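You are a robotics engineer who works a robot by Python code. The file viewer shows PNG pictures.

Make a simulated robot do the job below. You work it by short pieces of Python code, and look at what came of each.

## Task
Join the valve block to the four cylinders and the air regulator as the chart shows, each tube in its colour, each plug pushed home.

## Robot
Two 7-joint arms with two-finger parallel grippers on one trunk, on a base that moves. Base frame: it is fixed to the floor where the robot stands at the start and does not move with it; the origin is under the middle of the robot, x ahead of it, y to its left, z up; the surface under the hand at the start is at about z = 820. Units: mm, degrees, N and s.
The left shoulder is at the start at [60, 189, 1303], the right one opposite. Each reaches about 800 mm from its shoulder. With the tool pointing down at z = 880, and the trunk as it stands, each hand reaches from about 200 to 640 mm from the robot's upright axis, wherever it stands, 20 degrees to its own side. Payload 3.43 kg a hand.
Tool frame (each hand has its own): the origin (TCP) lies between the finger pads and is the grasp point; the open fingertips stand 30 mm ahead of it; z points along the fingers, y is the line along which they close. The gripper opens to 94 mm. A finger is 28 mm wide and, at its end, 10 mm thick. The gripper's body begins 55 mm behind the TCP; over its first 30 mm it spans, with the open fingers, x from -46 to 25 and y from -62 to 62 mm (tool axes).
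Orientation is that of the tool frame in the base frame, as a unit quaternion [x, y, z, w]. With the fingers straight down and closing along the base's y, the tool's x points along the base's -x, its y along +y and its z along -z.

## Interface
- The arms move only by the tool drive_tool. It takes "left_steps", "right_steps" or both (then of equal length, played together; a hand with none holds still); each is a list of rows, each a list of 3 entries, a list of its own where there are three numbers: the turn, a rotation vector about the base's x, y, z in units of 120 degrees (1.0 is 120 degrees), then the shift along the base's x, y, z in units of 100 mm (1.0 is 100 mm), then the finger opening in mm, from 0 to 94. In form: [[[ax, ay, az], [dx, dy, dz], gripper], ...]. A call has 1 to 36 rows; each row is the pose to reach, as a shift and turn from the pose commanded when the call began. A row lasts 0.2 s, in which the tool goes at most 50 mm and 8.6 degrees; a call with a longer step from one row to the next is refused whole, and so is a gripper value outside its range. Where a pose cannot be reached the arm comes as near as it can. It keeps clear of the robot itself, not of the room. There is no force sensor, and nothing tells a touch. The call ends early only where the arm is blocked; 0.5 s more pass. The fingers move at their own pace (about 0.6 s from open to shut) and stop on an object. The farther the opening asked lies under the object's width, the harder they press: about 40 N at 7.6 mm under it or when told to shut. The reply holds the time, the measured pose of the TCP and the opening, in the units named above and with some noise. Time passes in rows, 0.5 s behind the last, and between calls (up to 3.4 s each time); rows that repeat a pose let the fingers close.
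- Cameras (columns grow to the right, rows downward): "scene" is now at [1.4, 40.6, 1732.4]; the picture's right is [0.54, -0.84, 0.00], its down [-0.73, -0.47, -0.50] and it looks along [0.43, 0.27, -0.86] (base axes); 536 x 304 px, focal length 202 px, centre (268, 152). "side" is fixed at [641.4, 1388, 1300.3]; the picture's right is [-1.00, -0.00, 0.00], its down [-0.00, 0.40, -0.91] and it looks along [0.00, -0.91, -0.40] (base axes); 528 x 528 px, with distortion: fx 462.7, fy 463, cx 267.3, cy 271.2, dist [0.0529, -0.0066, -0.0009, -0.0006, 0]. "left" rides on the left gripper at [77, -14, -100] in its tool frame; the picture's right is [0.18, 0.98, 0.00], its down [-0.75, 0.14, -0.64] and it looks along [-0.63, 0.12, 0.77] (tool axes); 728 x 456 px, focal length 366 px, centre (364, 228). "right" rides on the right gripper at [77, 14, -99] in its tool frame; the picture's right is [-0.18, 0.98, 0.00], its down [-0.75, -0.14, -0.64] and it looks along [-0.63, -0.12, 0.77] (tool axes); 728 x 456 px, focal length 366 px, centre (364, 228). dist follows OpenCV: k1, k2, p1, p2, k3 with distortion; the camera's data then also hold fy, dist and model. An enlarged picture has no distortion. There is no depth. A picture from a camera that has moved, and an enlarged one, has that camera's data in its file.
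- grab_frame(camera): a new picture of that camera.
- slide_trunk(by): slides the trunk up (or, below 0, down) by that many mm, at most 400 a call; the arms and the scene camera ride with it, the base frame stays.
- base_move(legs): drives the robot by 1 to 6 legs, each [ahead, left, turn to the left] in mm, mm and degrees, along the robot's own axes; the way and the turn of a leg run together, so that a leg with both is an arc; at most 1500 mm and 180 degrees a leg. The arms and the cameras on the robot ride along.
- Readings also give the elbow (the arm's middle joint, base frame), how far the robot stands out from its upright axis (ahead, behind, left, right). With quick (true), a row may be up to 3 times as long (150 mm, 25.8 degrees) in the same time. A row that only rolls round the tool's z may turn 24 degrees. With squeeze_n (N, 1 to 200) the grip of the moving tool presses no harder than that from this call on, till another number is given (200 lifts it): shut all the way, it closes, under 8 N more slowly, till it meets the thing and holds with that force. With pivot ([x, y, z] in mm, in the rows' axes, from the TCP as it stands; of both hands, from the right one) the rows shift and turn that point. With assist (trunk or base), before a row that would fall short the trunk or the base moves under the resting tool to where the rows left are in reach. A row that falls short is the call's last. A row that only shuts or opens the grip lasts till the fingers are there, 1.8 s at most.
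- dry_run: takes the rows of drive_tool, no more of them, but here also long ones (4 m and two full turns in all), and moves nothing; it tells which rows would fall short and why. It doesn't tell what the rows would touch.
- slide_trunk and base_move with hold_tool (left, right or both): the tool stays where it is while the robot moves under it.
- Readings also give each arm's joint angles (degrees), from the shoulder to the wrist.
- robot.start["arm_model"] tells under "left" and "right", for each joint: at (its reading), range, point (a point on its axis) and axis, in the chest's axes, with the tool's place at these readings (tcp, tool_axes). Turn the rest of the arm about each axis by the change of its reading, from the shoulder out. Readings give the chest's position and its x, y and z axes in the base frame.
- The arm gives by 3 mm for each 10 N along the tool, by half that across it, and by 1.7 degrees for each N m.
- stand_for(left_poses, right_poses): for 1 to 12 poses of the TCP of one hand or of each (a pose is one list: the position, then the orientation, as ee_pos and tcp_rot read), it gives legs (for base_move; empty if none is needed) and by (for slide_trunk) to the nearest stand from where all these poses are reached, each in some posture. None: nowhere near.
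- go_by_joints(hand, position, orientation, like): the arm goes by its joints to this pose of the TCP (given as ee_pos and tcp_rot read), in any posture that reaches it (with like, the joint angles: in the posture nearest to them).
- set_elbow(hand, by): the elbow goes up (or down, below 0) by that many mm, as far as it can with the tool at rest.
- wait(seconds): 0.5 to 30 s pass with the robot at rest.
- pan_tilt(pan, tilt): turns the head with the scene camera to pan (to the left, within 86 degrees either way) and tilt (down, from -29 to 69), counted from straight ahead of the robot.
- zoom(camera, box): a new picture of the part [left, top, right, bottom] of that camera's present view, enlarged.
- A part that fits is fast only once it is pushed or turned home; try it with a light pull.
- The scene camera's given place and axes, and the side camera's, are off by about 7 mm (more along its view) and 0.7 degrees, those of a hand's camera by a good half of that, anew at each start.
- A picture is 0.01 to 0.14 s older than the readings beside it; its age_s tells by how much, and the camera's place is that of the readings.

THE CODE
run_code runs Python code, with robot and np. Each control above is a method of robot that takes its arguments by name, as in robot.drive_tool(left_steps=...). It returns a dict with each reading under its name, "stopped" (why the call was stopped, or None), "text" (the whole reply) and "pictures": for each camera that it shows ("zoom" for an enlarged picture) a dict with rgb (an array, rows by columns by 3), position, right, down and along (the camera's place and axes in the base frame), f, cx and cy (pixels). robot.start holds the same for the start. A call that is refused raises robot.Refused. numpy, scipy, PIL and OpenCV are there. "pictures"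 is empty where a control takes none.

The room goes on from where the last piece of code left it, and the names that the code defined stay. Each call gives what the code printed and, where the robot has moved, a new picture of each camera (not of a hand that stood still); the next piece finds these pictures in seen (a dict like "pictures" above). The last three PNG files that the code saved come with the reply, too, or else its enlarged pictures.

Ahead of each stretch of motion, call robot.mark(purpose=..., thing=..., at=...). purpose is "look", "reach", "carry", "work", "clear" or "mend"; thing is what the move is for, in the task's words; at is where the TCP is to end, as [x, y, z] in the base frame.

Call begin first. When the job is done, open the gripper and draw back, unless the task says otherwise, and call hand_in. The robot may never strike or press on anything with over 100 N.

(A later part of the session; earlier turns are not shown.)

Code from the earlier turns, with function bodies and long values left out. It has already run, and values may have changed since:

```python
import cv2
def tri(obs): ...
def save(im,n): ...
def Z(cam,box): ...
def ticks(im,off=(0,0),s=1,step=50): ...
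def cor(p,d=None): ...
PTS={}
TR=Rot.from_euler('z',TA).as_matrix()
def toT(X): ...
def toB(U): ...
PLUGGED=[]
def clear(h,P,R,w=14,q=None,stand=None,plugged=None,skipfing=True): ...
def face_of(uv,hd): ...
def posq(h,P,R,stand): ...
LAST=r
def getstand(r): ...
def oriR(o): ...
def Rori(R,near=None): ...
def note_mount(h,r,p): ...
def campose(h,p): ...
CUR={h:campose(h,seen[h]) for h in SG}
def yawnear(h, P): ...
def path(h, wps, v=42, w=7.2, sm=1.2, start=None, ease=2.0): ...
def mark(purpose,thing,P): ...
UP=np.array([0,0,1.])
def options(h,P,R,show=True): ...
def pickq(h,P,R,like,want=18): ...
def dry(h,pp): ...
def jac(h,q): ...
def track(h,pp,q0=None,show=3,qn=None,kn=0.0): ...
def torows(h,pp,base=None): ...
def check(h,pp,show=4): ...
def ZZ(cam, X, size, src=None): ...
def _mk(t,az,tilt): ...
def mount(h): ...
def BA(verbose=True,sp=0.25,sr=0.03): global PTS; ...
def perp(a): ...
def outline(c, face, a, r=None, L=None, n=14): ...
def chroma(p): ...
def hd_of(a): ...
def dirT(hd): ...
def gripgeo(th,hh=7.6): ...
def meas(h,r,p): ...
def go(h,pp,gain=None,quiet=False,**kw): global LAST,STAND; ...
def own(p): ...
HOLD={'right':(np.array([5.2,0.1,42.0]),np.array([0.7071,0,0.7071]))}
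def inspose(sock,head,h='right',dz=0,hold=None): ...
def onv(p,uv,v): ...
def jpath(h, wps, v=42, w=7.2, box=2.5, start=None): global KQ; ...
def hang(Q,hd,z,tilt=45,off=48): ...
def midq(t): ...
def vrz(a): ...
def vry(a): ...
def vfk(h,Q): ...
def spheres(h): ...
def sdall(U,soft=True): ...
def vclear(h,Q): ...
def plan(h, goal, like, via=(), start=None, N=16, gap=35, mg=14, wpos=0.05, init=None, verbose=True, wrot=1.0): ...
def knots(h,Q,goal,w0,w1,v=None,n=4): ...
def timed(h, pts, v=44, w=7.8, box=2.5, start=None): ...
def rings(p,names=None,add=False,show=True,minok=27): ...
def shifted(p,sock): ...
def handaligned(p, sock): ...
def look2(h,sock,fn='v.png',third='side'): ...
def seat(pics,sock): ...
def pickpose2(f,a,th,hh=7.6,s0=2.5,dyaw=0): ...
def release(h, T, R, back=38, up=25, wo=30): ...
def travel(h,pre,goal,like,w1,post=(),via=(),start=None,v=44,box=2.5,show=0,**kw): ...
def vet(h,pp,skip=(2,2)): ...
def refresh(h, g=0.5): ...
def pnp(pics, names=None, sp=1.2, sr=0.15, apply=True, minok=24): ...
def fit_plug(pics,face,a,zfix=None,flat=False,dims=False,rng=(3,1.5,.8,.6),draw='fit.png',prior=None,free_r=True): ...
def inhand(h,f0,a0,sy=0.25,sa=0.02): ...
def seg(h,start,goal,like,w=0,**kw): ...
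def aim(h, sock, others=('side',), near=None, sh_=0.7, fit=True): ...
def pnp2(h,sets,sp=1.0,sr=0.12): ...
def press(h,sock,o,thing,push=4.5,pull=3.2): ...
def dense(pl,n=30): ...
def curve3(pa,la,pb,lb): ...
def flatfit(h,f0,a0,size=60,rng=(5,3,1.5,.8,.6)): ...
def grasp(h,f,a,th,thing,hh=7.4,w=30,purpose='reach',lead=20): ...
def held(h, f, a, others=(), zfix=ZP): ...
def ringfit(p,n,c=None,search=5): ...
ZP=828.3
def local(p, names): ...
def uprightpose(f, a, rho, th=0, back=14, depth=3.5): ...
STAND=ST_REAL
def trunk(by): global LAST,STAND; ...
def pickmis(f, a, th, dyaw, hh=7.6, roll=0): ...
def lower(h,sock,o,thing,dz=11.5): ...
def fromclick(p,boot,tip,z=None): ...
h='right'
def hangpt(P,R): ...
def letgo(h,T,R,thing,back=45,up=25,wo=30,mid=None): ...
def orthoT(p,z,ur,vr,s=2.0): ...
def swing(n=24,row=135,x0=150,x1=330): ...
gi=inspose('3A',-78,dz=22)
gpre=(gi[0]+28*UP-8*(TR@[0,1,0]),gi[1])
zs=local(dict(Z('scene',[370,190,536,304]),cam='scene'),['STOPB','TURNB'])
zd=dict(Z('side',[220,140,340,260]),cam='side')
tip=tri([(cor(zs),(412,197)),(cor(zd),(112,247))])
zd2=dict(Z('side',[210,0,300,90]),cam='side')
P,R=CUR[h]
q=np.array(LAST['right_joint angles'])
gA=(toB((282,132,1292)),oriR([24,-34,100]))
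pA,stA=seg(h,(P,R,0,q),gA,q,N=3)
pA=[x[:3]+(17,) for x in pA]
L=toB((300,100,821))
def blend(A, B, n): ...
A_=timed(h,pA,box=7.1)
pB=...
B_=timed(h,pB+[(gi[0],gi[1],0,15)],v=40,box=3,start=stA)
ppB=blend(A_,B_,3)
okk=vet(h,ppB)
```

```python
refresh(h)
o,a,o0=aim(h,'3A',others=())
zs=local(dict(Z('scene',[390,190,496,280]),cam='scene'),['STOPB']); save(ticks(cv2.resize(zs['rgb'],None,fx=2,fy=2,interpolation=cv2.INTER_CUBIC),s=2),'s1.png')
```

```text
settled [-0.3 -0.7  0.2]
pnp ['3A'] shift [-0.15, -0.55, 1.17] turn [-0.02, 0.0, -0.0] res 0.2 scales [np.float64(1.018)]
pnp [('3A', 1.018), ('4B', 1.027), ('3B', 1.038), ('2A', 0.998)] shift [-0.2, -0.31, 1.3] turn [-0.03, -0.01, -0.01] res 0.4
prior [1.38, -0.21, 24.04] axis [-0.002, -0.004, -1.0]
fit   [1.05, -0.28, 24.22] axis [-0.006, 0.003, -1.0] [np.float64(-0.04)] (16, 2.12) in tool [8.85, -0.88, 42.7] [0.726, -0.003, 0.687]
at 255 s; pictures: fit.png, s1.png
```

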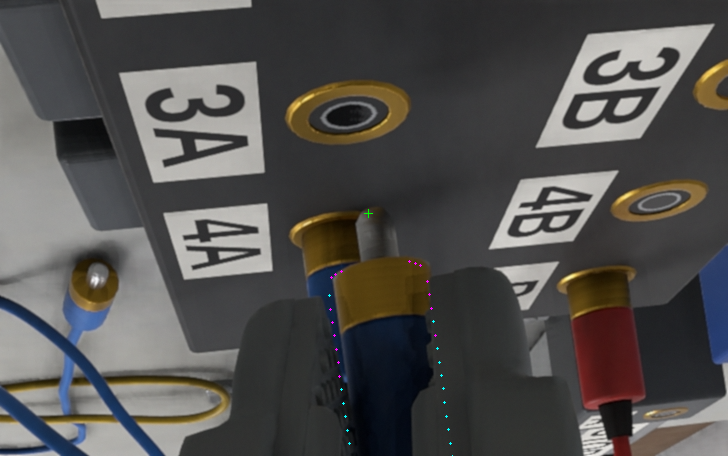

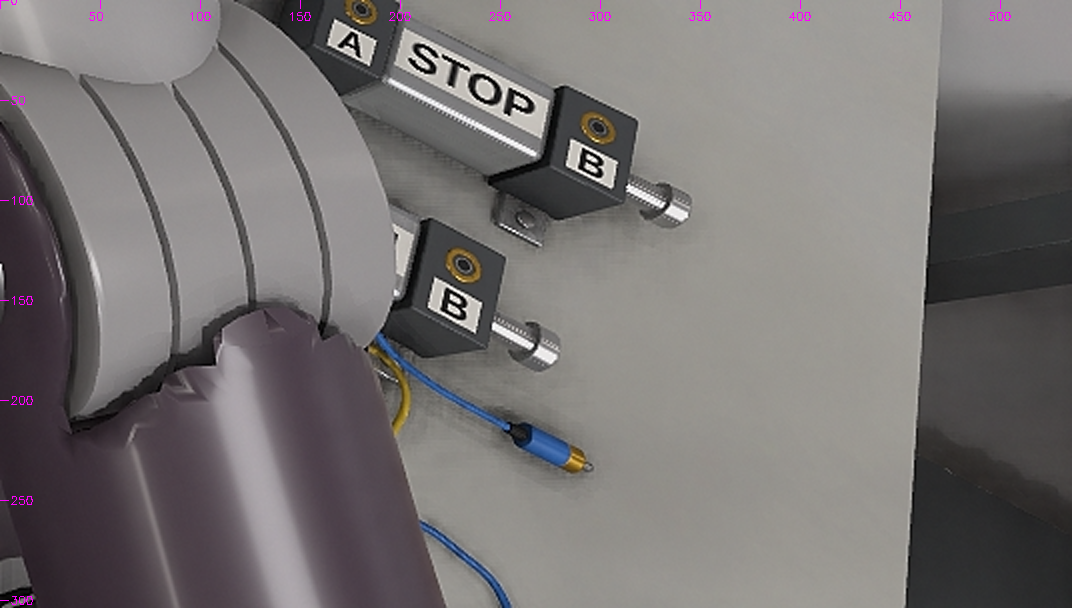

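```python
P,R=CUR[h]; zh=own(ZZ(h,PTS['3A']+16*UP,64))
f0=P+R@np.array([HOLD[h][0][0],0.1,HOLD[h][0][2]]); a0=R@HOLD[h][1]
pr=lambda f,a:np.r_[((f-f0)@R)/[0.6,0.15,0.6],(a@R)[1]/0.006,(a-a0)/0.02]
f,a,rl,qq=fit_plug([zh],f0,a0,rng=(0.7,.5,.4),prior=pr)
print((f-PTS['3A'])@TR,a@TR,(f-P)@R,rl,qq); o=f-PTS['3A']
```

```text
[ 2.  -0.2 23.9] [ 0. -0. -1.] [ 9.   0.1 43. ] [np.float64(-0.08)] (15, 0.45)
at 255 s; pictures: fit.png
```

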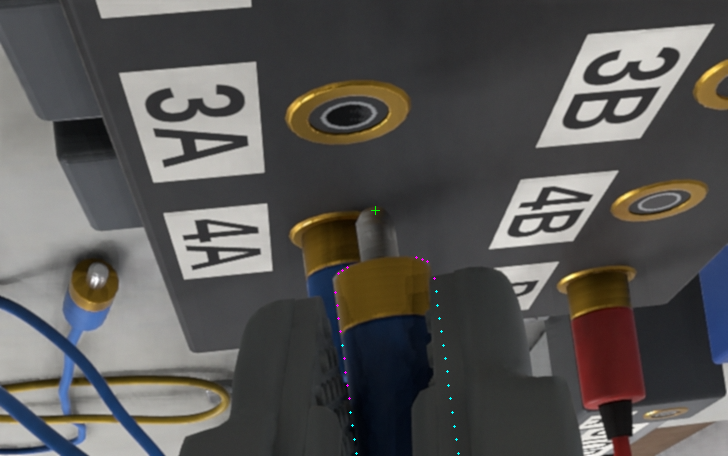

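```python
T,Rr,ok=press(h,'3A',o,'blue tube plug',pull=2.6); print(ok)
```

```text
t 257.0 at [356.3 622.2 902.5] err [0.2 0.9 2.9] [-0.73, -0.54, 0.12] grip 12.6 q [-44.  75.  -1.  86. 134. -59. -19.] chest z 1236.4 []
pressed: hand is [ 0.2  0.9 -1.6] from the seat
t 257.6 at [356.3 622.2 909.6] err [ 1.   0.3 -2.7] [0.5, 0.02, 0.15] grip 12.6 q [-44.  74.  -1.  88. 134. -58. -19.] chest z 1235.0 []
True
at 258 s; pictures: scene, right, side
```

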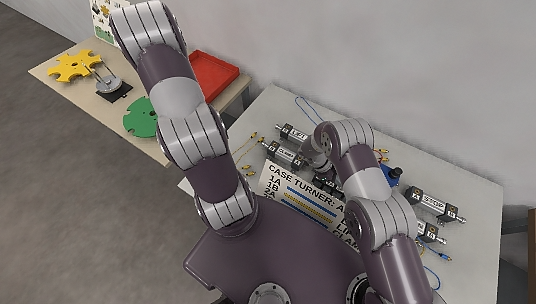

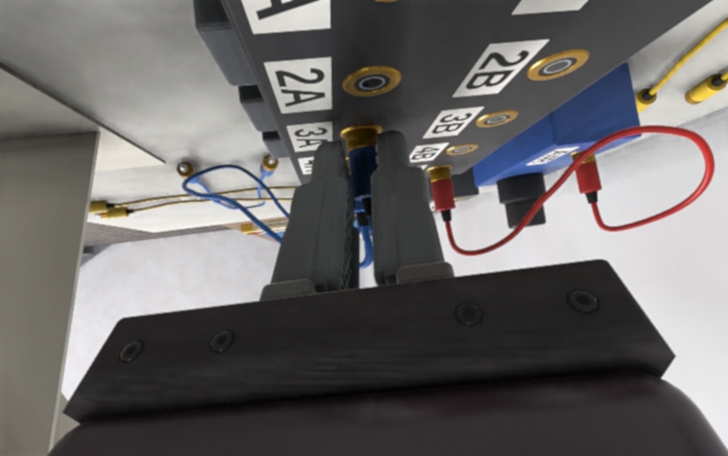

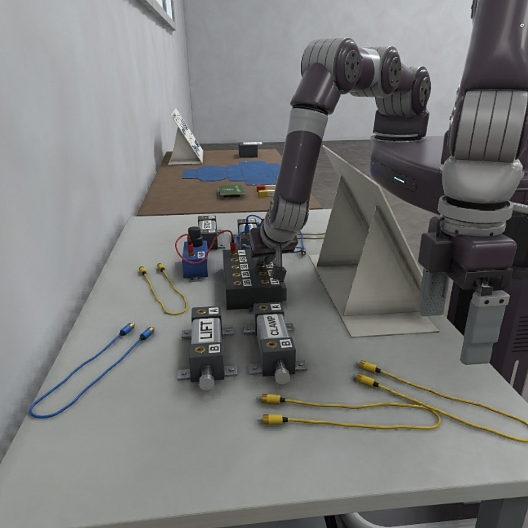

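```python
look2(h,'3A')
zs=local(dict(Z('scene',[390,190,496,280]),cam='scene'),['STOPB','TURNB'])
f,a=fromclick(zs,(254,213),(296,234))
f,a,b,qq=fit_plug([zs],f,a,zfix=ZP,flat=True,rng=(4,2,1.5)); print(toT(f),hd_of(a),b,qq)
```

```text
click length 41.6 [326.6 192.5 828.3] -86.2
[326.5 159.6 828.3] -85.07865069877732 [np.float64(-0.32)] (32, 0.2)
at 258 s; pictures: v.png, fit.png
```

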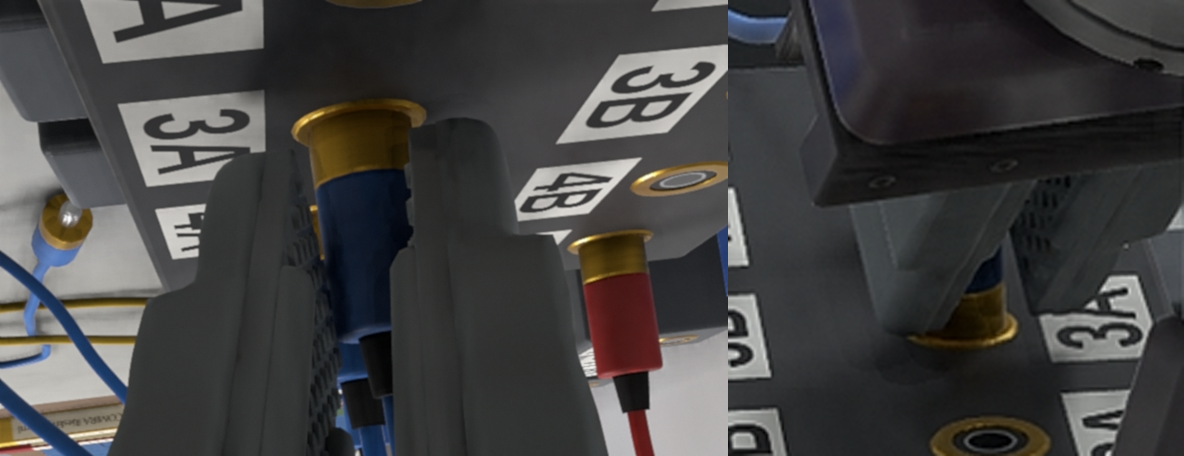

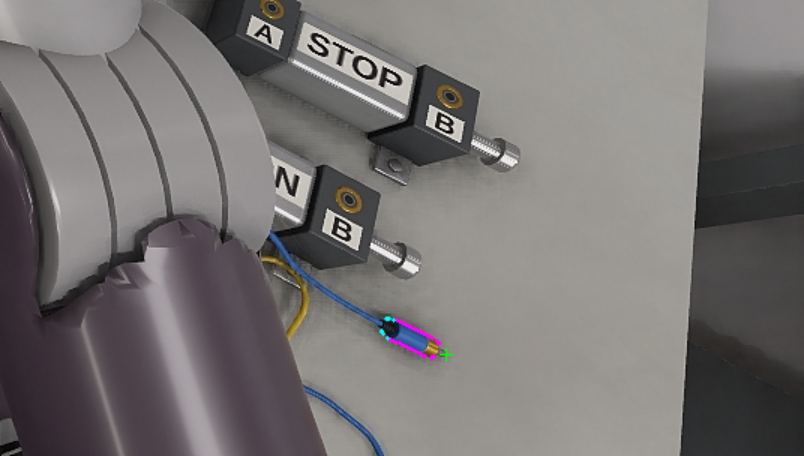

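```python
PLUGGED.append('3A'); F3,A3=f.copy(),a.copy()
for th in (45,40,36,32):
    for dy in (0,8,14):
        Pp,Rp,hold=pickmis(F3,A3,th,dy,8.1); q_,m_=posq(h,Pp,Rp,STAND); print(th,dy,clear(h,Pp,Rp,26),round(m_))
r=letgo(h,T,Rr,'blue tube plug in 3A',back=45,up=25,wo=28)
```

```text
45 0 {'fing': (2, 'turn'), 'body': (-2, 'turn'), 'cam': (106, 'turn'), 'wrist': (36, 'turn')} 15
45 8 {'fing': (-1, 'turn'), 'body': (3, 'turn'), 'cam': (106, 'turn'), 'wrist': (41, 'turn')} 16
45 14 {'fing': (4, 'turn'), 'body': (3, 'turn'), 'cam': (107, 'turn'), 'wrist': (49, 'turn')} 15
40 0 {'fing': (4, 'turn'), 'body': (-1, 'turn'), 'cam': (110, 'turn'), 'wrist': (45, 'turn')} 20
40 8 {'fing': (1, 'turn'), 'body': (9, 'turn'), 'cam': (110, 'turn'), 'wrist': (49, 'turn')} 21
40 14 {'fing': (3, 'turn'), 'body': (9, 'turn'), 'cam': (111, 'turn'), 'wrist': (55, 'turn')} 21
36 0 {'fing': (6, 'turnrod'), 'body': (3, 'turn'), 'cam': (113, 'turn'), 'wrist': (52, 'turn')} 24
36 8 {'fing': (3, 'turn'), 'body': (10, 'turn'), 'cam': (114, 'turn'), 'wrist': (55, 'turn')} 25
36 14 {'fing': (3, 'turn'), 'body': (13, 'turn'), 'cam': (114, 'turn'), 'wrist': (60, 'turn')} 25
32 0 {'fing': (5, 'turnrod'), 'body': (8, 'turn'), 'cam': (117, 'turn'), 'wrist': (59, 'turn')} 28
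32 8 {'fing': (5, 'turnrod'), 'body': (12, 'turn'), 'cam': (117, 'turn'), 'wrist': (61, 'turn')} 29
32 14 {'fing': (5, 'turn'), 'body': (17, 'turn'), 'cam': (117, 'turn'), 'wrist': (65, 'turn')} 29
DRY: every row is in reach
t 259.3 at [349.7 653.5 962.5] err [ 0.1 -1.7 -1.6] [0.31, -0.28, 0.28] grip 28.5 q [-47.  67.  -2.  90. 139. -63. -23.] chest z 1236.4 []
at 259 s; pictures: scene, right, side
```

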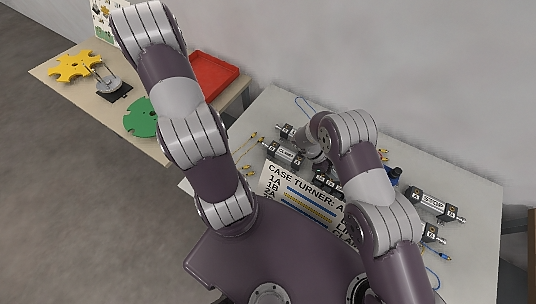

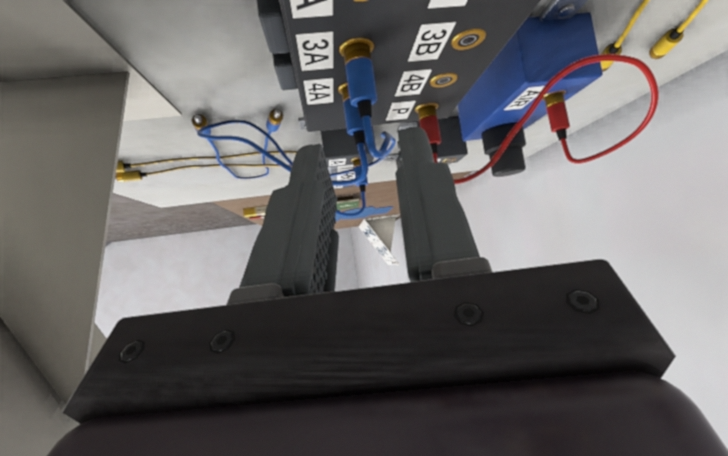

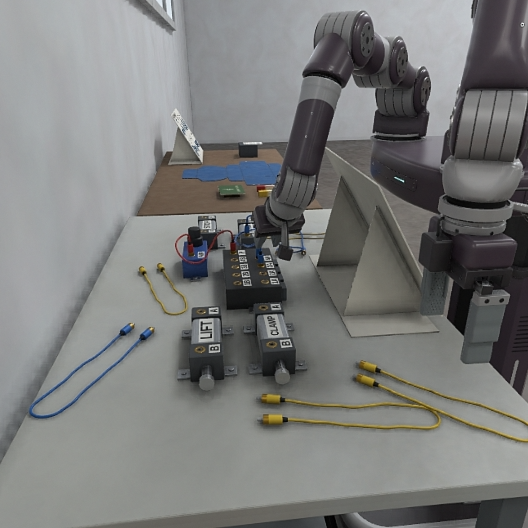

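```python
zz=own(dict(Z('right',[270,90,460,230]),cam='right')); save(zz['rgb'],'z1.png')
zd=dict(Z('side',[225,195,305,275]),cam='side'); save(cv2.resize(zd['rgb'],None,fx=1.6,fy=1.6,interpolation=cv2.INTER_CUBIC),'d1.png')
zs=local(dict(Z('scene',[400,215,489,266]),cam='scene'),['TURNB']); save(ticks(cv2.resize(zs['rgb'],None,fx=2,fy=2,interpolation=cv2.INTER_CUBIC),s=2),'s1.png')
```

```text
at 259 s; pictures: z1.png, d1.png, s1.png
```

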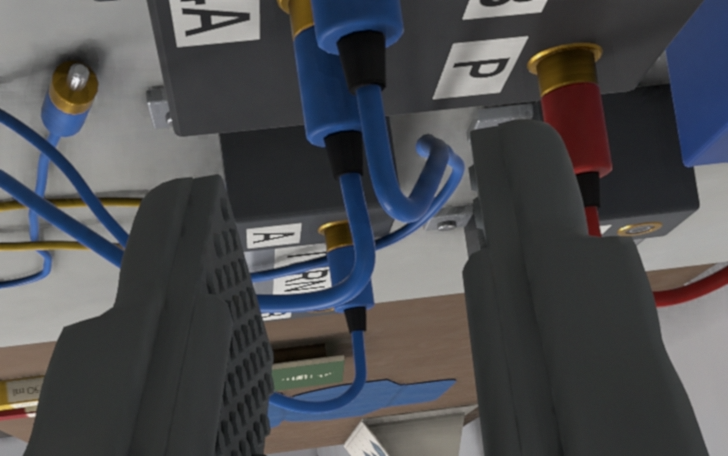

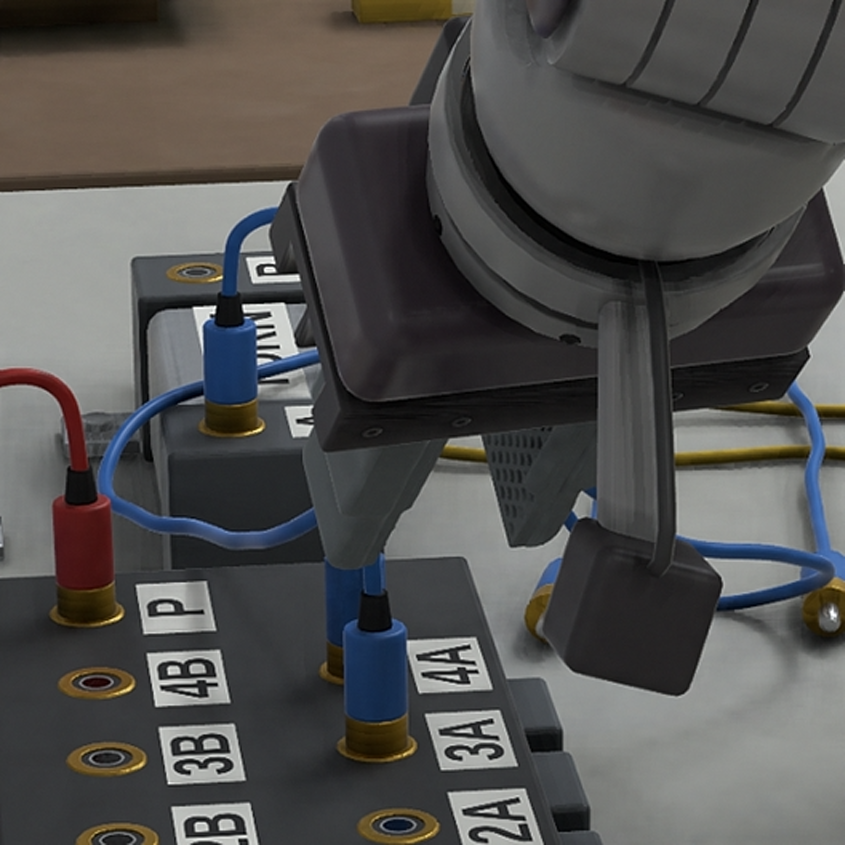

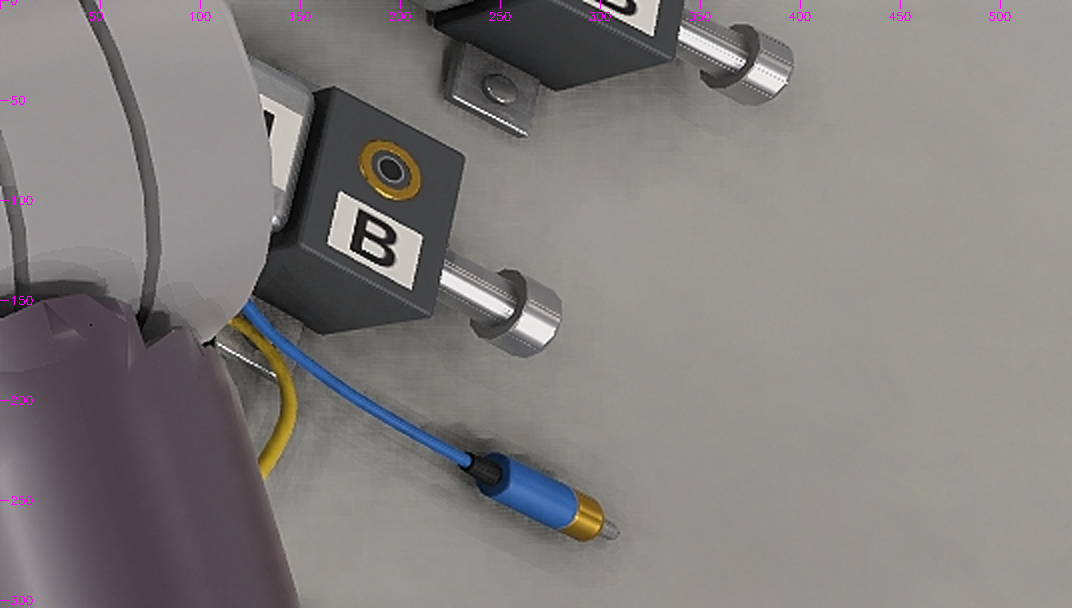

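```python
f,a,b,qq=fit_plug([zs],F3,A3*0.98-0.2*UP,zfix=827.8,rng=(4,2,1.5,1)); print(toT(f),hd_of(a),np.degrees(np.arcsin(-a[2])),b,qq)
F3,A3=f,a; TH=44
Pp,Rp,hold=pickpose2(F3,A3,TH,8.1); print(clear(h,Pp,Rp,26),Rori(Rp)); options(h,Pp,Rp)
hov=(Pp+34*UP,Rp)
pp=travel(h,[],(Pp+62*UP,Rp),[28,40,55,70,-95,28,-30],26,post=[(hov[0],hov[1],26,22)],via=[toB((360,635,1030)),toB((365,520,1045)),toB((345,330,1030))],N=20,gap=60)
print([toT(x[0]).round().tolist() for x in pp[::3]]); okk=vet(h,pp)
```

```text
[326.6 159.9 827.8] -81.41468691706623 9.77277387027721 [np.float64(-0.27)] (39, 0.09)
{'fing': (7, 'turnrod'), 'body': (10, 'turn'), 'cam': (119, 'turn'), 'wrist': (60, 'turn')} [  5.1 -33.8 -81.4]
   (1, -1, 1) [  29.   70.    6.  106. -129.   35.    3.] psi 182 m 20 (7, 'turnrod')
   (1, -1, -1) [  29.   40.   65.   63. -110.   28.  -20.] psi 168 m 27 (7, 'turnrod')
   (-1, 1, 1) [ 29.  36.  75.  53.  78. -27. 151.] psi 164 m 20 (7, 'turnrod')
plan cost 599 end q [  29.   27.   65.   73. -103.   27.  -28.] margin 26.0 clear 41.0
[[353.0, 654.0, 969.0], [382.0, 637.0, 1027.0], [391.0, 574.0, 1037.0], [404.0, 504.0, 1038.0], [406.0, 429.0, 1041.0], [380.0, 357.0, 1035.0], [352.0, 302.0, 1007.0], [336.0, 246.0, 978.0], [330.0, 197.0, 947.0], [322.0, 189.0, 895.0]]
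rows 29 end q [  29.   72.  -10.  120.   52.  -35. -172.] margin 0.0 clear 30.0 row 26 sphere 0
DRY: every row is in reach
at 259 s; pictures: scene, side, fit.png
```

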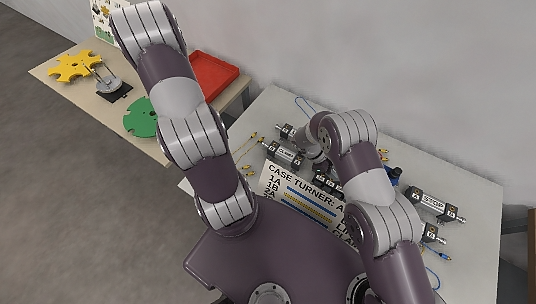

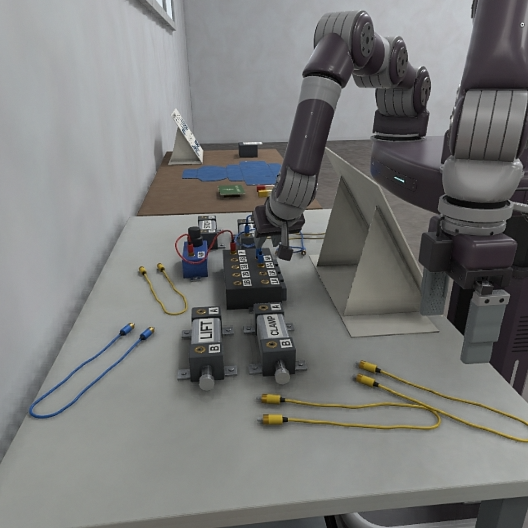

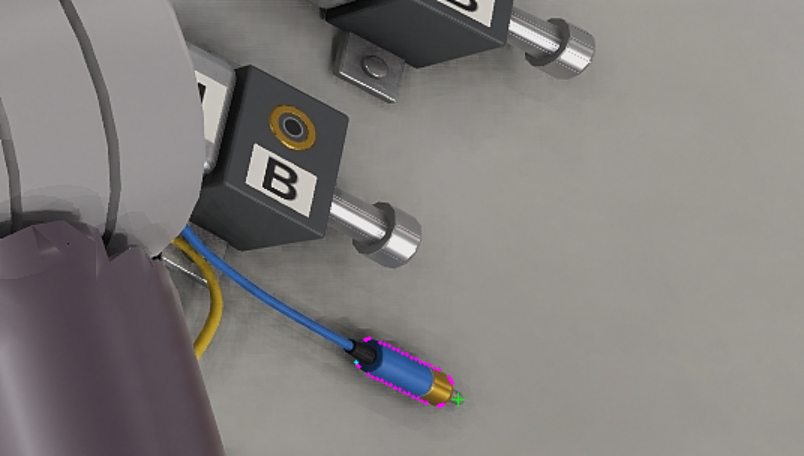

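```python
qs=track(h,pp,show=2)
def robust(h,pp):
    # end postures of the wrist for several elbow habits
    out=[]
    for j3,kn in ((None,0),(-20,0.04),(30,0.04),(70,0.04)):
        q0=np.array(LAST[h+'_joint angles'],float); qn=None
        qs=[]; q=q0
        for x in pp:
            if j3 is not None: qn=q.copy(); qn[2]=j3
            q=track(h,[x],q0=q,show=0,qn=qn,kn=kn)[-1]; qs.append(q)
        qs=np.array(qs); sg=np.hypot(np.sin(np.radians(qs[:,5]))*2.2,np.sin(np.radians(qs[:,4]))*0.9)
        out.append((qs[-1][4:].round().tolist(),round(sg.min(),2),round(np.abs(np.diff(qs[:,4:],axis=0)).max())))
    print(out)
robust(h,pp)
```

```text
1 [-47.  67.  -3.  90. 138. -63. -24.] psi 154 e 0.0 0.0
3 [-47.  58.  -2.  98. 127. -59. -26.] psi 154 e 0.0 0.0
5 [-44.  50.   1. 110. 112. -52. -27.] psi 160 e 0.0 0.0
7 [-37.  43.   4. 120.  93. -45. -27.] psi 167 e 0.0 0.0
9 [-27.  38.   7. 127.  69. -40. -28.] psi 172 e 0.0 0.0
11 [-14.  33.  10. 130.  43. -35. -29.] psi 174 e 0.0 0.0
13 [  1.  30.  11. 132.  17. -31. -33.] psi 173 e 0.0 0.0
15 [ 14.  29.  11. 132.  -6. -26. -38.] psi 173 e 0.0 0.0
17 [ 24.  31.  10. 131. -22. -21. -46.] psi 171 e 0.0 0.0
19 [ 28.  34.  11. 126. -23. -13. -62.] psi 171 e 0.0 0.0
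21 [  30.   34.   18.  117.   16.   -7. -115.] psi 169 e 0.0 0.0
23 [  31.   49.   -0.  123.   51.  -15. -162.] psi 171 e 0.0 0.0
25 [  30.   58.   -6.  122.   56.  -25. -172.] psi 174 e 0.1 5.1
27 [  29.   68.   -9.  121.   53.  -34. -172.] psi 180 e 0.1 7.7
29 [  29.   72.  -10.  120.   52.  -35. -172.] psi 181 e 0.1 6.5
[([52.0, -35.0, -172.0], np.float64(0.38), 35), ([52.0, -35.0, -172.0], np.float64(0.41), 30), ([-107.0, 28.0, -24.0], np.float64(0.47), 15), ([54.0, -34.0, -172.0], np.float64(0.46), 22)]
at 259 s; pictures: none, as the robot has not moved
```

```python
INIT_IP=[[-34,45,-1,115,113,-38,-26],[-8,28,12,124,72,-7,-37],[15,25,21,111,26,17,-42],[23,27,31,98,-22,26,-40],[26,30,42,85,-62,28,-34]]
def robust(h,pp):
    out=[]
    for j3,kn in ((None,0),(-20,0.04),(30,0.04),(70,0.04)):
        q=np.array(LAST[h+'_joint angles'],float); qn=None; qs=[]
        for x in pp:
            if j3 is not None: qn=q.copy(); qn[2]=j3
            q=track(h,[x],q0=q,show=0,qn=qn,kn=kn)[-1]; qs.append(q)
        qs=np.array(qs); sg=np.hypot(np.sin(np.radians(qs[:,5]))*2.2,np.sin(np.radians(qs[:,4]))*0.9)
        out.append((qs[-1][4:].round().tolist(),float(round(sg.min(),2)),round(np.abs(np.diff(qs[:,4:],axis=0)).max())))
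    print(out); e=np.array([o[0] for o in out]); return bool(np.ptp(e[:,0])<90)
pp=travel(h,[],(Pp+62*UP,Rp),[28,40,55,70,-95,28,-30],26,post=[(hov[0],hov[1],26,22)],via=[toB((360,635,1030)),toB((365,520,1045)),toB((345,330,1030))],N=20,gap=60,init=INIT_IP,show=1)
okk=vet(h,pp) and robust(h,pp)
if okk:
    mark('reach','free plug of the blue tube from 3A',hov[0]); r=go(h,pp,gain=0.8)
```

```text
plan cost 597 end q [ 29.  19.  81.  58. -90.  27. -43.] margin 14.0 clear 41.0
[[ 350.  654.  962.  -47.   68.   -3.   89.  139.  -64.  -23.]
 [ 392.  641. 1027.  -43.   48.    4.  101.  123.  -49.  -31.]
 [ 394.  590. 1033.  -33.   34.   14.  112.  105.  -32.  -36.]
 [ 392.  541. 1036.  -19.   24.   22.  116.   83.  -16.  -42.]
 [ 389.  496. 1041.   -4.   17.   29.  114.   60.    0.  -47.]
 [ 382.  442. 1048.    8.   12.   35.  107.   36.   14.  -49.]
 [ 362.  377. 1042.   16.    9.   42.   99.   10.   21.  -50.]
 [ 346.  318. 1021.   20.    9.   51.   90.  -15.   24.  -49.]
 [ 335.  267.  991.   23.   11.   61.   80.  -40.   26.  -47.]
 [ 331.  216.  963.   26.   14.   70.   69.  -65.   26.  -45.]
 [ 322.  189.  919.   29.   19.   81.   58.  -90.   27.  -43.]]
rows 29 end q [  29.   28.   75.   60. -100.   27.  -32.] margin 20.0 clear 31.0 row 26 sphere 0
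DRY: every row is in reach
[([-100.0, 27.0, -32.0], 0.57, 17), ([52.0, -35.0, -172.0], 0.18, 344), ([-118.0, 30.0, -11.0], 0.59, 16), ([-94.0, 27.0, -38.0], 0.66, 34)]
at 259 s; pictures: scene, side
```

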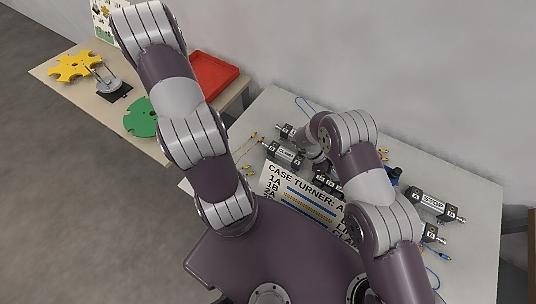

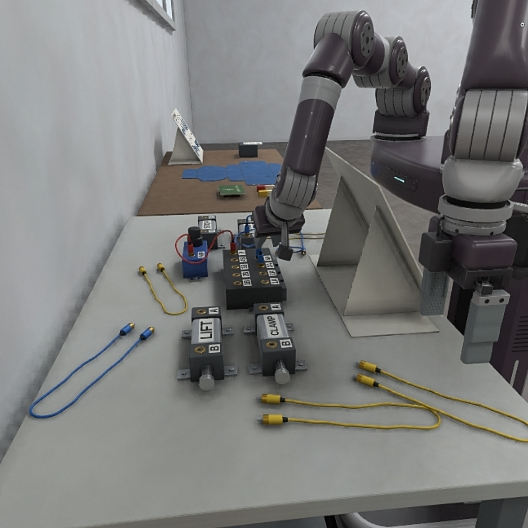

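```python
def robust(h,pp):
    out=[]
    for j3,kn in ((None,0),(30,0.02),(60,0.03)):
        q=np.array(LAST[h+'_joint angles'],float); qn=None; qs=[]
        for x in pp:
            if j3 is not None: qn=q.copy(); qn[2]=j3
            q=track(h,[x],q0=q,show=0,qn=qn,kn=kn)[-1]; qs.append(q)
        qs=np.array(qs); sg=np.hypot(np.sin(np.radians(qs[:,5]))*2.2,np.sin(np.radians(qs[:,4]))*0.9)
        out.append((qs[-1][4:].round().tolist(),float(round(sg.min(),2)),round(np.abs(np.diff(qs[:,4:],axis=0)).max())))
    print(out); e=np.array([o[0] for o in out]); return bool(np.ptp(e[:,0])<90)
if robust(h,pp):
    mark('reach','free plug of the blue tube from 3A',hov[0]); r=go(h,pp,gain=0.8)
```

```text
[([-100.0, 27.0, -32.0], 0.57, 17), ([-117.0, 30.0, -12.0], 0.58, 14), ([-101.0, 27.0, -30.0], 0.62, 27)]
t 266.2 at [321.7 190.7 890. ] err [-0.6  2.3 -0.9] [0.13, -0.23, 0.02] grip 26.1 q [  28.   32.   66.   69. -107.   28.  -23.] chest z 1236.0 []
at 266 s; pictures: scene, right, side
```

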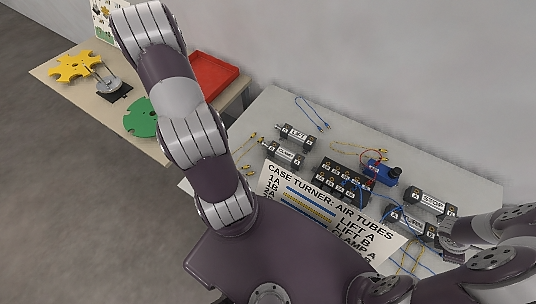

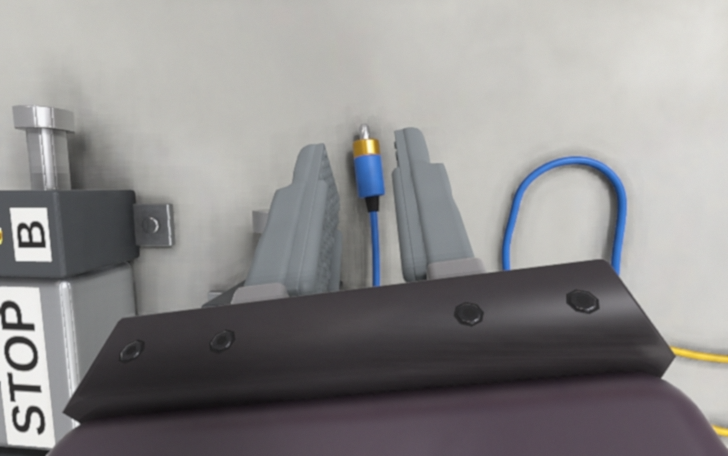

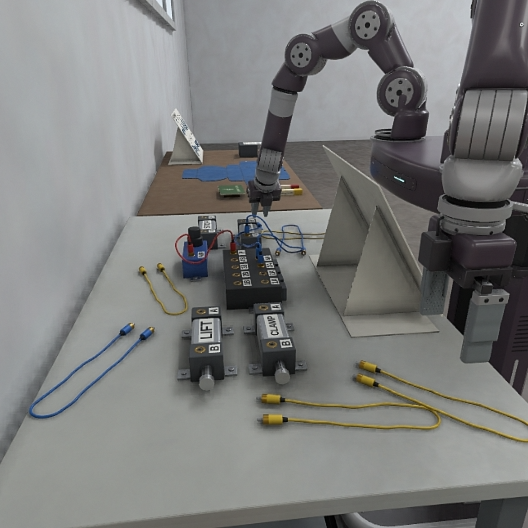

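```python
refresh(h)
zh=own(ZZ(h,F3-14*A3,60)); zs=local(ZZ('scene',F3-14*A3,200),['TURNB','STOPB'])
f,a,b,qq=fit_plug([zh],F3,A3,zfix=828.0,rng=(4,2,1.2,.8,.6)); print(toT(f),hd_of(a),np.degrees(np.arcsin(-a[2])),b,qq)
save(zs['rgb'],'s1.png')
zd=dict(Z('side',[225,195,305,275]),cam='side'); save(cv2.resize(zd['rgb'],None,fx=1.6,fy=1.6,interpolation=cv2.INTER_CUBIC),'d1.png')
```

```text
settled [ 0.2 -0.1 -0.5]
[328.1 159.  828. ] -83.17427362071803 1.876787675084295 [np.float64(-0.07)] (40, 0.39)
at 266 s; pictures: fit.png, s1.png, d1.png
```

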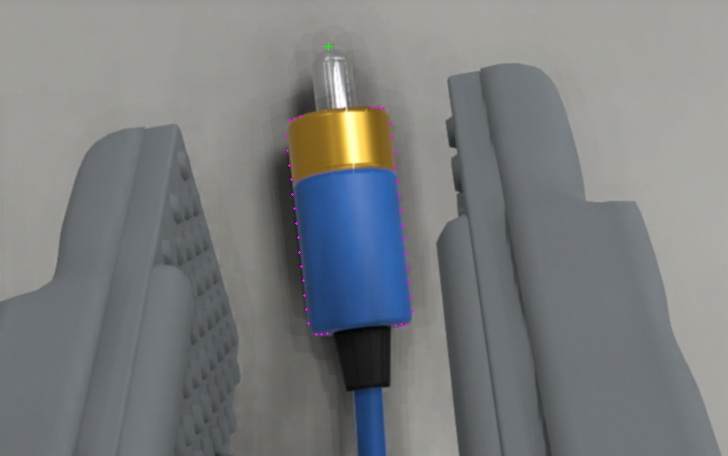

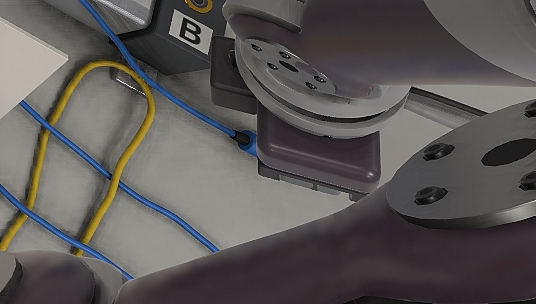

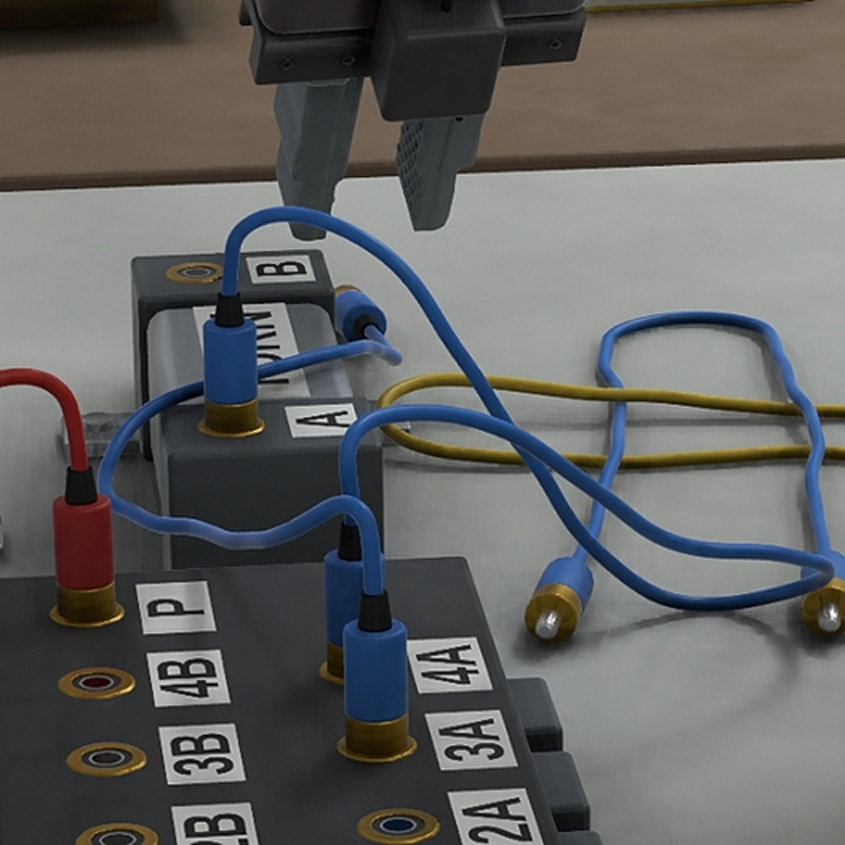

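```python
zdl=local(ZZ('side',f-25*a,45),['TURNB']); save(ticks(cv2.resize(zdl['rgb'],None,fx=2,fy=2,interpolation=cv2.INTER_CUBIC),s=2,step=25)[200:900,200:900],'d1.png')
b1=tri([(cor(zh),(368,387)),(cor(zs),(234,137))]); print(toT(b1[0]),b1[1:])
f2,a2,b,qq=fit_plug([zh,zdl],f,a,zfix=828.0,rng=(2,1.2,.8,.6)); print(toT(f2),hd_of(a2),np.degrees(np.arcsin(-a2[2])),b,qq)
```

```text
[322.9 194.1 829.9] ([0.9, 0.9],)
[328.  159.4 828. ] -82.60325149785228 9.40008221777484 [np.float64(-0.15), np.float64(-0.32)] (68, 0.52)
at 266 s; pictures: d1.png, fit.png
```

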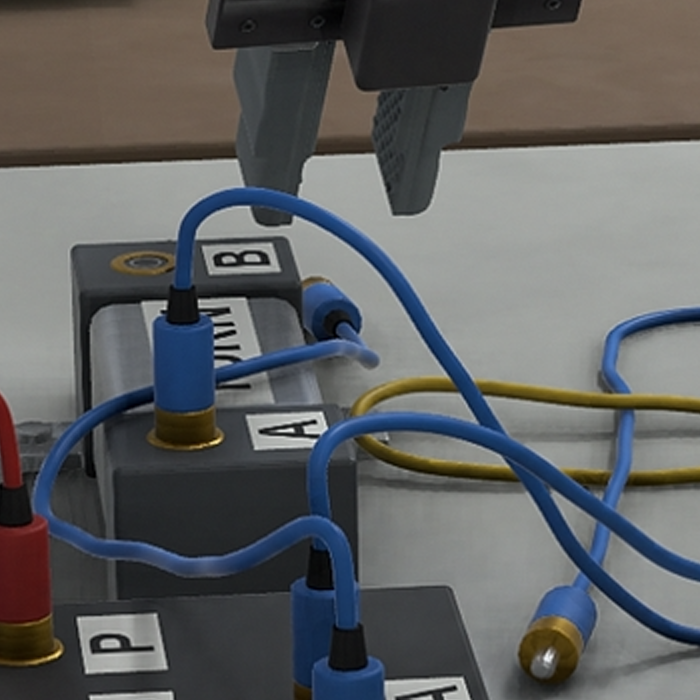

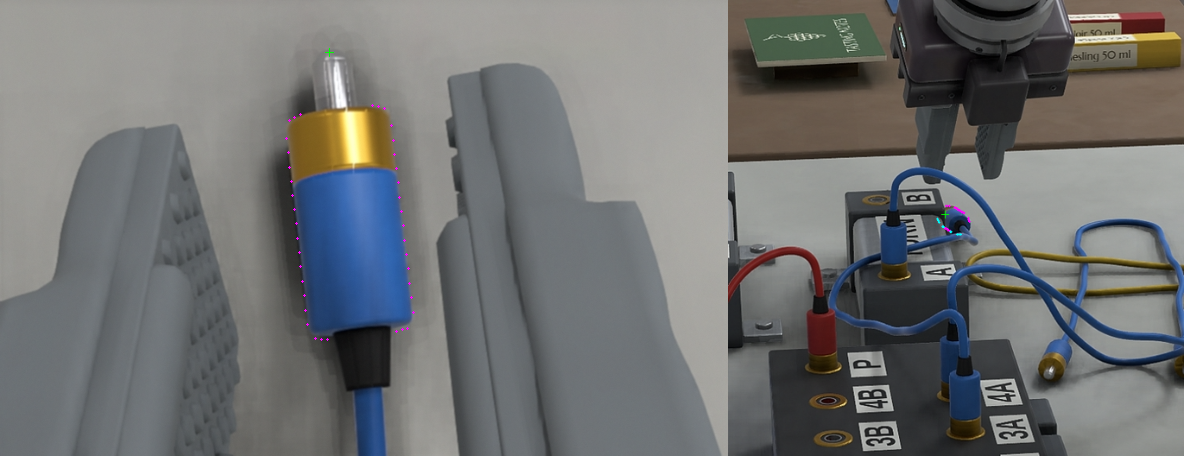

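```python
a=dirT(-82.8)*np.cos(np.radians(8.5))-UP*np.sin(np.radians(8.5)); f=f2
r=grasp(h,f,a,43,'free plug of the blue tube from 3A',hh=9,w=26)
```

```text
{'fing': (5, 'turnrod'), 'body': (7, 'turn'), 'cam': (118, 'turn'), 'wrist': (58, 'turn')}
DRY: every row is in reach
t 268.0 at [324.2 188.  855.4] err [-0.  -2.6 -0.4] [-0.11, 0.09, 0.11] grip 12.3 q [  28.   41.   65.   62. -107.   29.  -21.] chest z 1236.0 []
C0 z 822.4
at 268 s; pictures: scene, right, side
```

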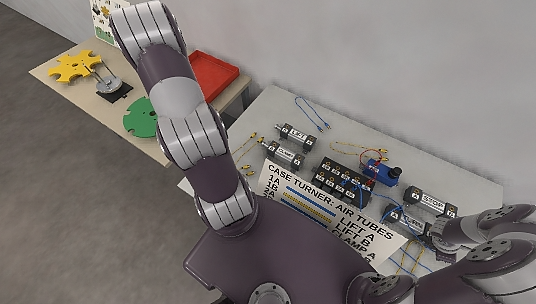

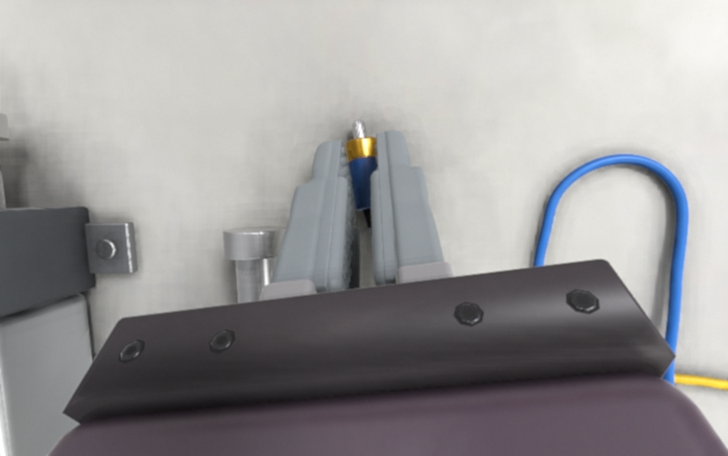

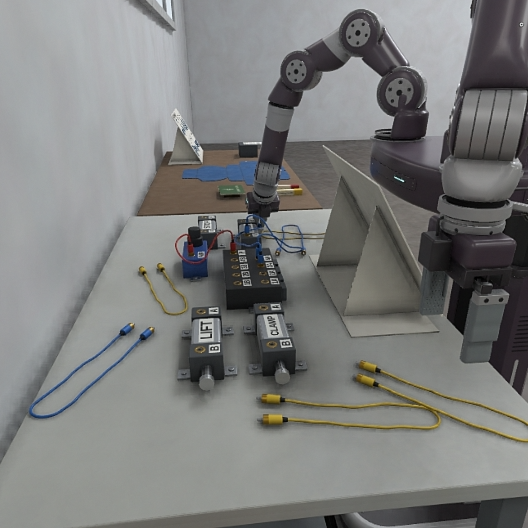

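```python
held(h,f,a,zfix=828.0)
for hd in (50,60,70,80,90):
    print(hd); options(h,*inspose('STOPA',hd,dz=-4))
```

```text
in tool [7.45, -0.17, 38.36] [0.732, -0.011, 0.682] planned [8.98, 0.0, 39.59] [np.float64(-0.27)] (24, 1.58)
50
   (1, 1, -1) [  35.   76.    3.   77.   74.   49. -148.] psi 156 m 6 (-2, 'stop')
   (-1, -1, 1) [  35.   65.   28.   59. -110.  -51.   37.] psi 152 m 54 (-2, 'stop')
60
   (-1, -1, 1) [  35.   72.   20.   53. -121.  -58.   41.] psi 146 m 43 (-2, 'stop')
70
   (-1, -1, 1) [  34.   80.   15.   43. -130.  -67.   45.] psi 138 m 34 (-2, 'stop')
80
   (-1, -1, 1) [  33.   92.    5.   31. -137.  -79.   48.] psi 128 m 27 (-2, 'stop')
90
at 268 s; pictures: fit.png
```

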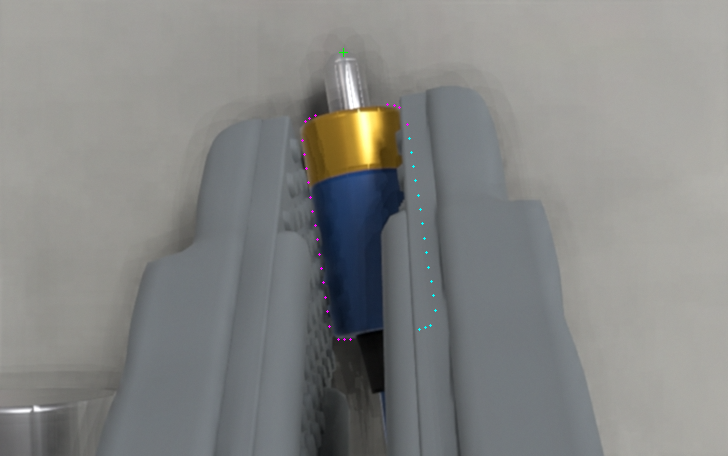

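```python
P,R=CUR[h]
pre=[(P+12*UP+TR@[-1,0,0],R,0,22),(P+50*UP+TR@[-2,4,0],R,0,35)]
q=track(h,[x[:3] for x in pre],show=0)[-1]
gi=inspose('STOPA',57,dz=22); gpre=(gi[0]+22*UP+TR@[-6,-6,0],gi[1])
pB,stB=seg(h,(pre[-1][0],R,0,q),gpre,[35,60,22,65,-117,-56,38],via=[toB((350,215,960)),toB((430,270,968))],wpos=0.2,N=14)
pp=timed(h,pre+pB+[(gi[0],gi[1],0,15)],v=36,box=3)
check(h,pp,show=3)
print([round(np.linalg.norm(x[0]+x[1]@(HOLD[h][0]-36*HOLD[h][1])-PTS['3A']-36*UP)) for x in pp])
if vet(h,pp) and robust(h,pp):
    mark('carry','blue tube plug to STOP A',gi[0]); r=go(h,pp,gain=0.8)
```

```text
plan cost 166 end q [  36.   62.   22.   63. -119.  -56.   41.] margin 32.0 clear 34.0
0 [324. 188. 860.] [  4. -34. -83.] [  28.   40.   65.   63. -107.   29.  -22.] ('body', (11, 'turn'))
3 [329. 196. 915.] [  7. -30. -86.] [  29.   27.   64.   73. -103.   23.  -23.] ('fing', (27, 'turnrod'))
6 [354. 216. 953.] [ 15. -14. -96.] [ 34.  23.  53.  84. -94.   3. -24.] ('fing', (48, 'turn'))
9 [395. 246. 964.] [  21.    4. -105.] [  36.   47.   11.  104. -100.  -15.   -9.] ('fing', (59, 'turn'))
12 [439. 277. 962.] [  24.   22. -114.] [  37.   60.   -1.   97. -114.  -36.   19.] ('fing', (62, 'stop'))
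15 [476. 306. 942.] [  25.   38. -122.] [  36.   73.   -5.   82. -116.  -53.   35.] ('fing', (40, 'stop'))
18 [485. 314. 924.] [  26.   39. -123.] [  35.   78.   -5.   78. -116.  -54.   37.] ('fing', (24, 'stop'))
rows 19 min margin 21 worst (11, 0, ('body', (11, 'turn')))
[410, 407, 401, 394, 385, 377, 368, 358, 348, 339, 331, 324, 318, 312, 307, 303, 300, 299, 298]
rows 19 end q [  35.   78.   -5.   78. -116.  -54.   37.] margin 21.0 clear 18.0 row 2 sphere 0
DRY: every row is in reach
[([-116.0, -54.0, 37.0], 0.91, 11), ([-118.0, -56.0, 40.0], 0.86, 7), ([-121.0, -58.0, 46.0], 0.9, 11)]
t 272.1 at [485.2 313.3 924.9] err [ 0.7 -0.6  0.7] [0.05, 0.24, -0.1] grip 12.3 q [  35.   76.   -1.   76. -116.  -54.   37.] chest z 1238.0 []
at 272 s; pictures: scene, right, side
```

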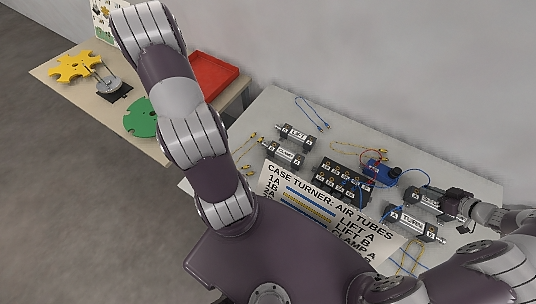

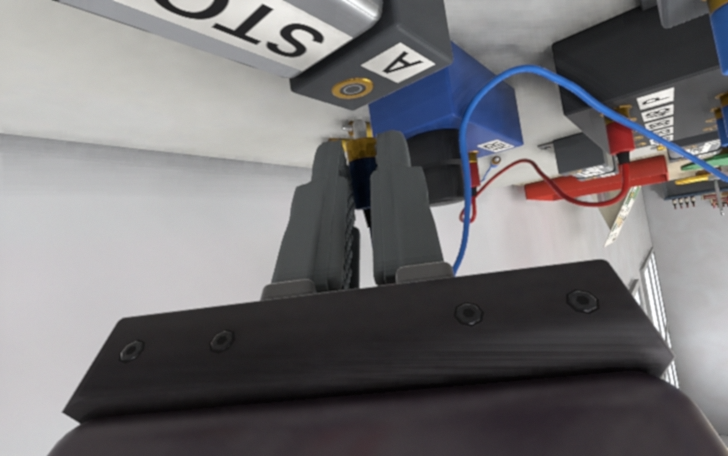

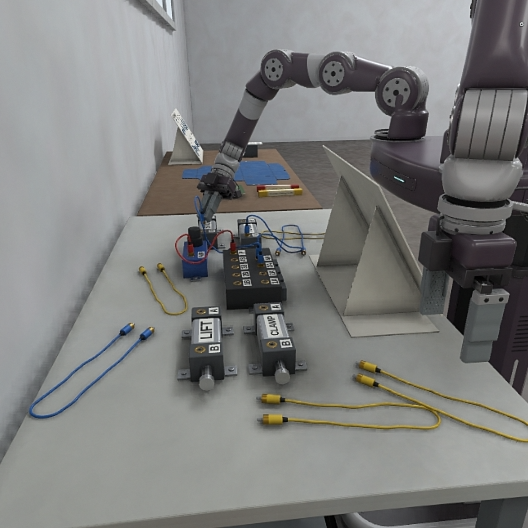

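```python
refresh(h)
o,a,o0=aim(h,'STOPA',others=('side',),near=[])
zd=dict(Z('side',[175,180,285,290]),cam='side'); save(cv2.resize(zd['rgb'],None,fx=1.7,fy=1.7,interpolation=cv2.INTER_CUBIC),'d1.png')
zs=dict(Z('scene',[320,150,460,240]),cam='scene'); save(ticks(cv2.resize(zs['rgb'],None,fx=2,fy=2,interpolation=cv2.INTER_CUBIC),s=2),'s1.png')
```

```text
settled [ 0.7 -0.4 -0.3]
pnp ['STOPA'] shift [-0.79, 0.88, 0.42] turn [0.01, 0.01, 0.01] res 0.2 scales [np.float64(1.007)]
pnp [('STOPA', 1.007)] shift [-0.81, 0.9, 0.43] turn [0.01, 0.01, 0.01] res 0.1
prior [-0.36, 0.41, 22.93] axis [-0.004, 0.001, -1.0]
side ring off [-0.23, -0.15] scale 0.99 30 0.38
fit   [-0.53, -1.36, 23.13] axis [-0.035, -0.031, -0.999] [np.float64(-0.08), np.float64(-0.25)] (40, 0.8) in tool [8.38, -1.0, 37.07] [0.761, 0.009, 0.649]
at 272 s; pictures: fit.png, d1.png, s1.png
```

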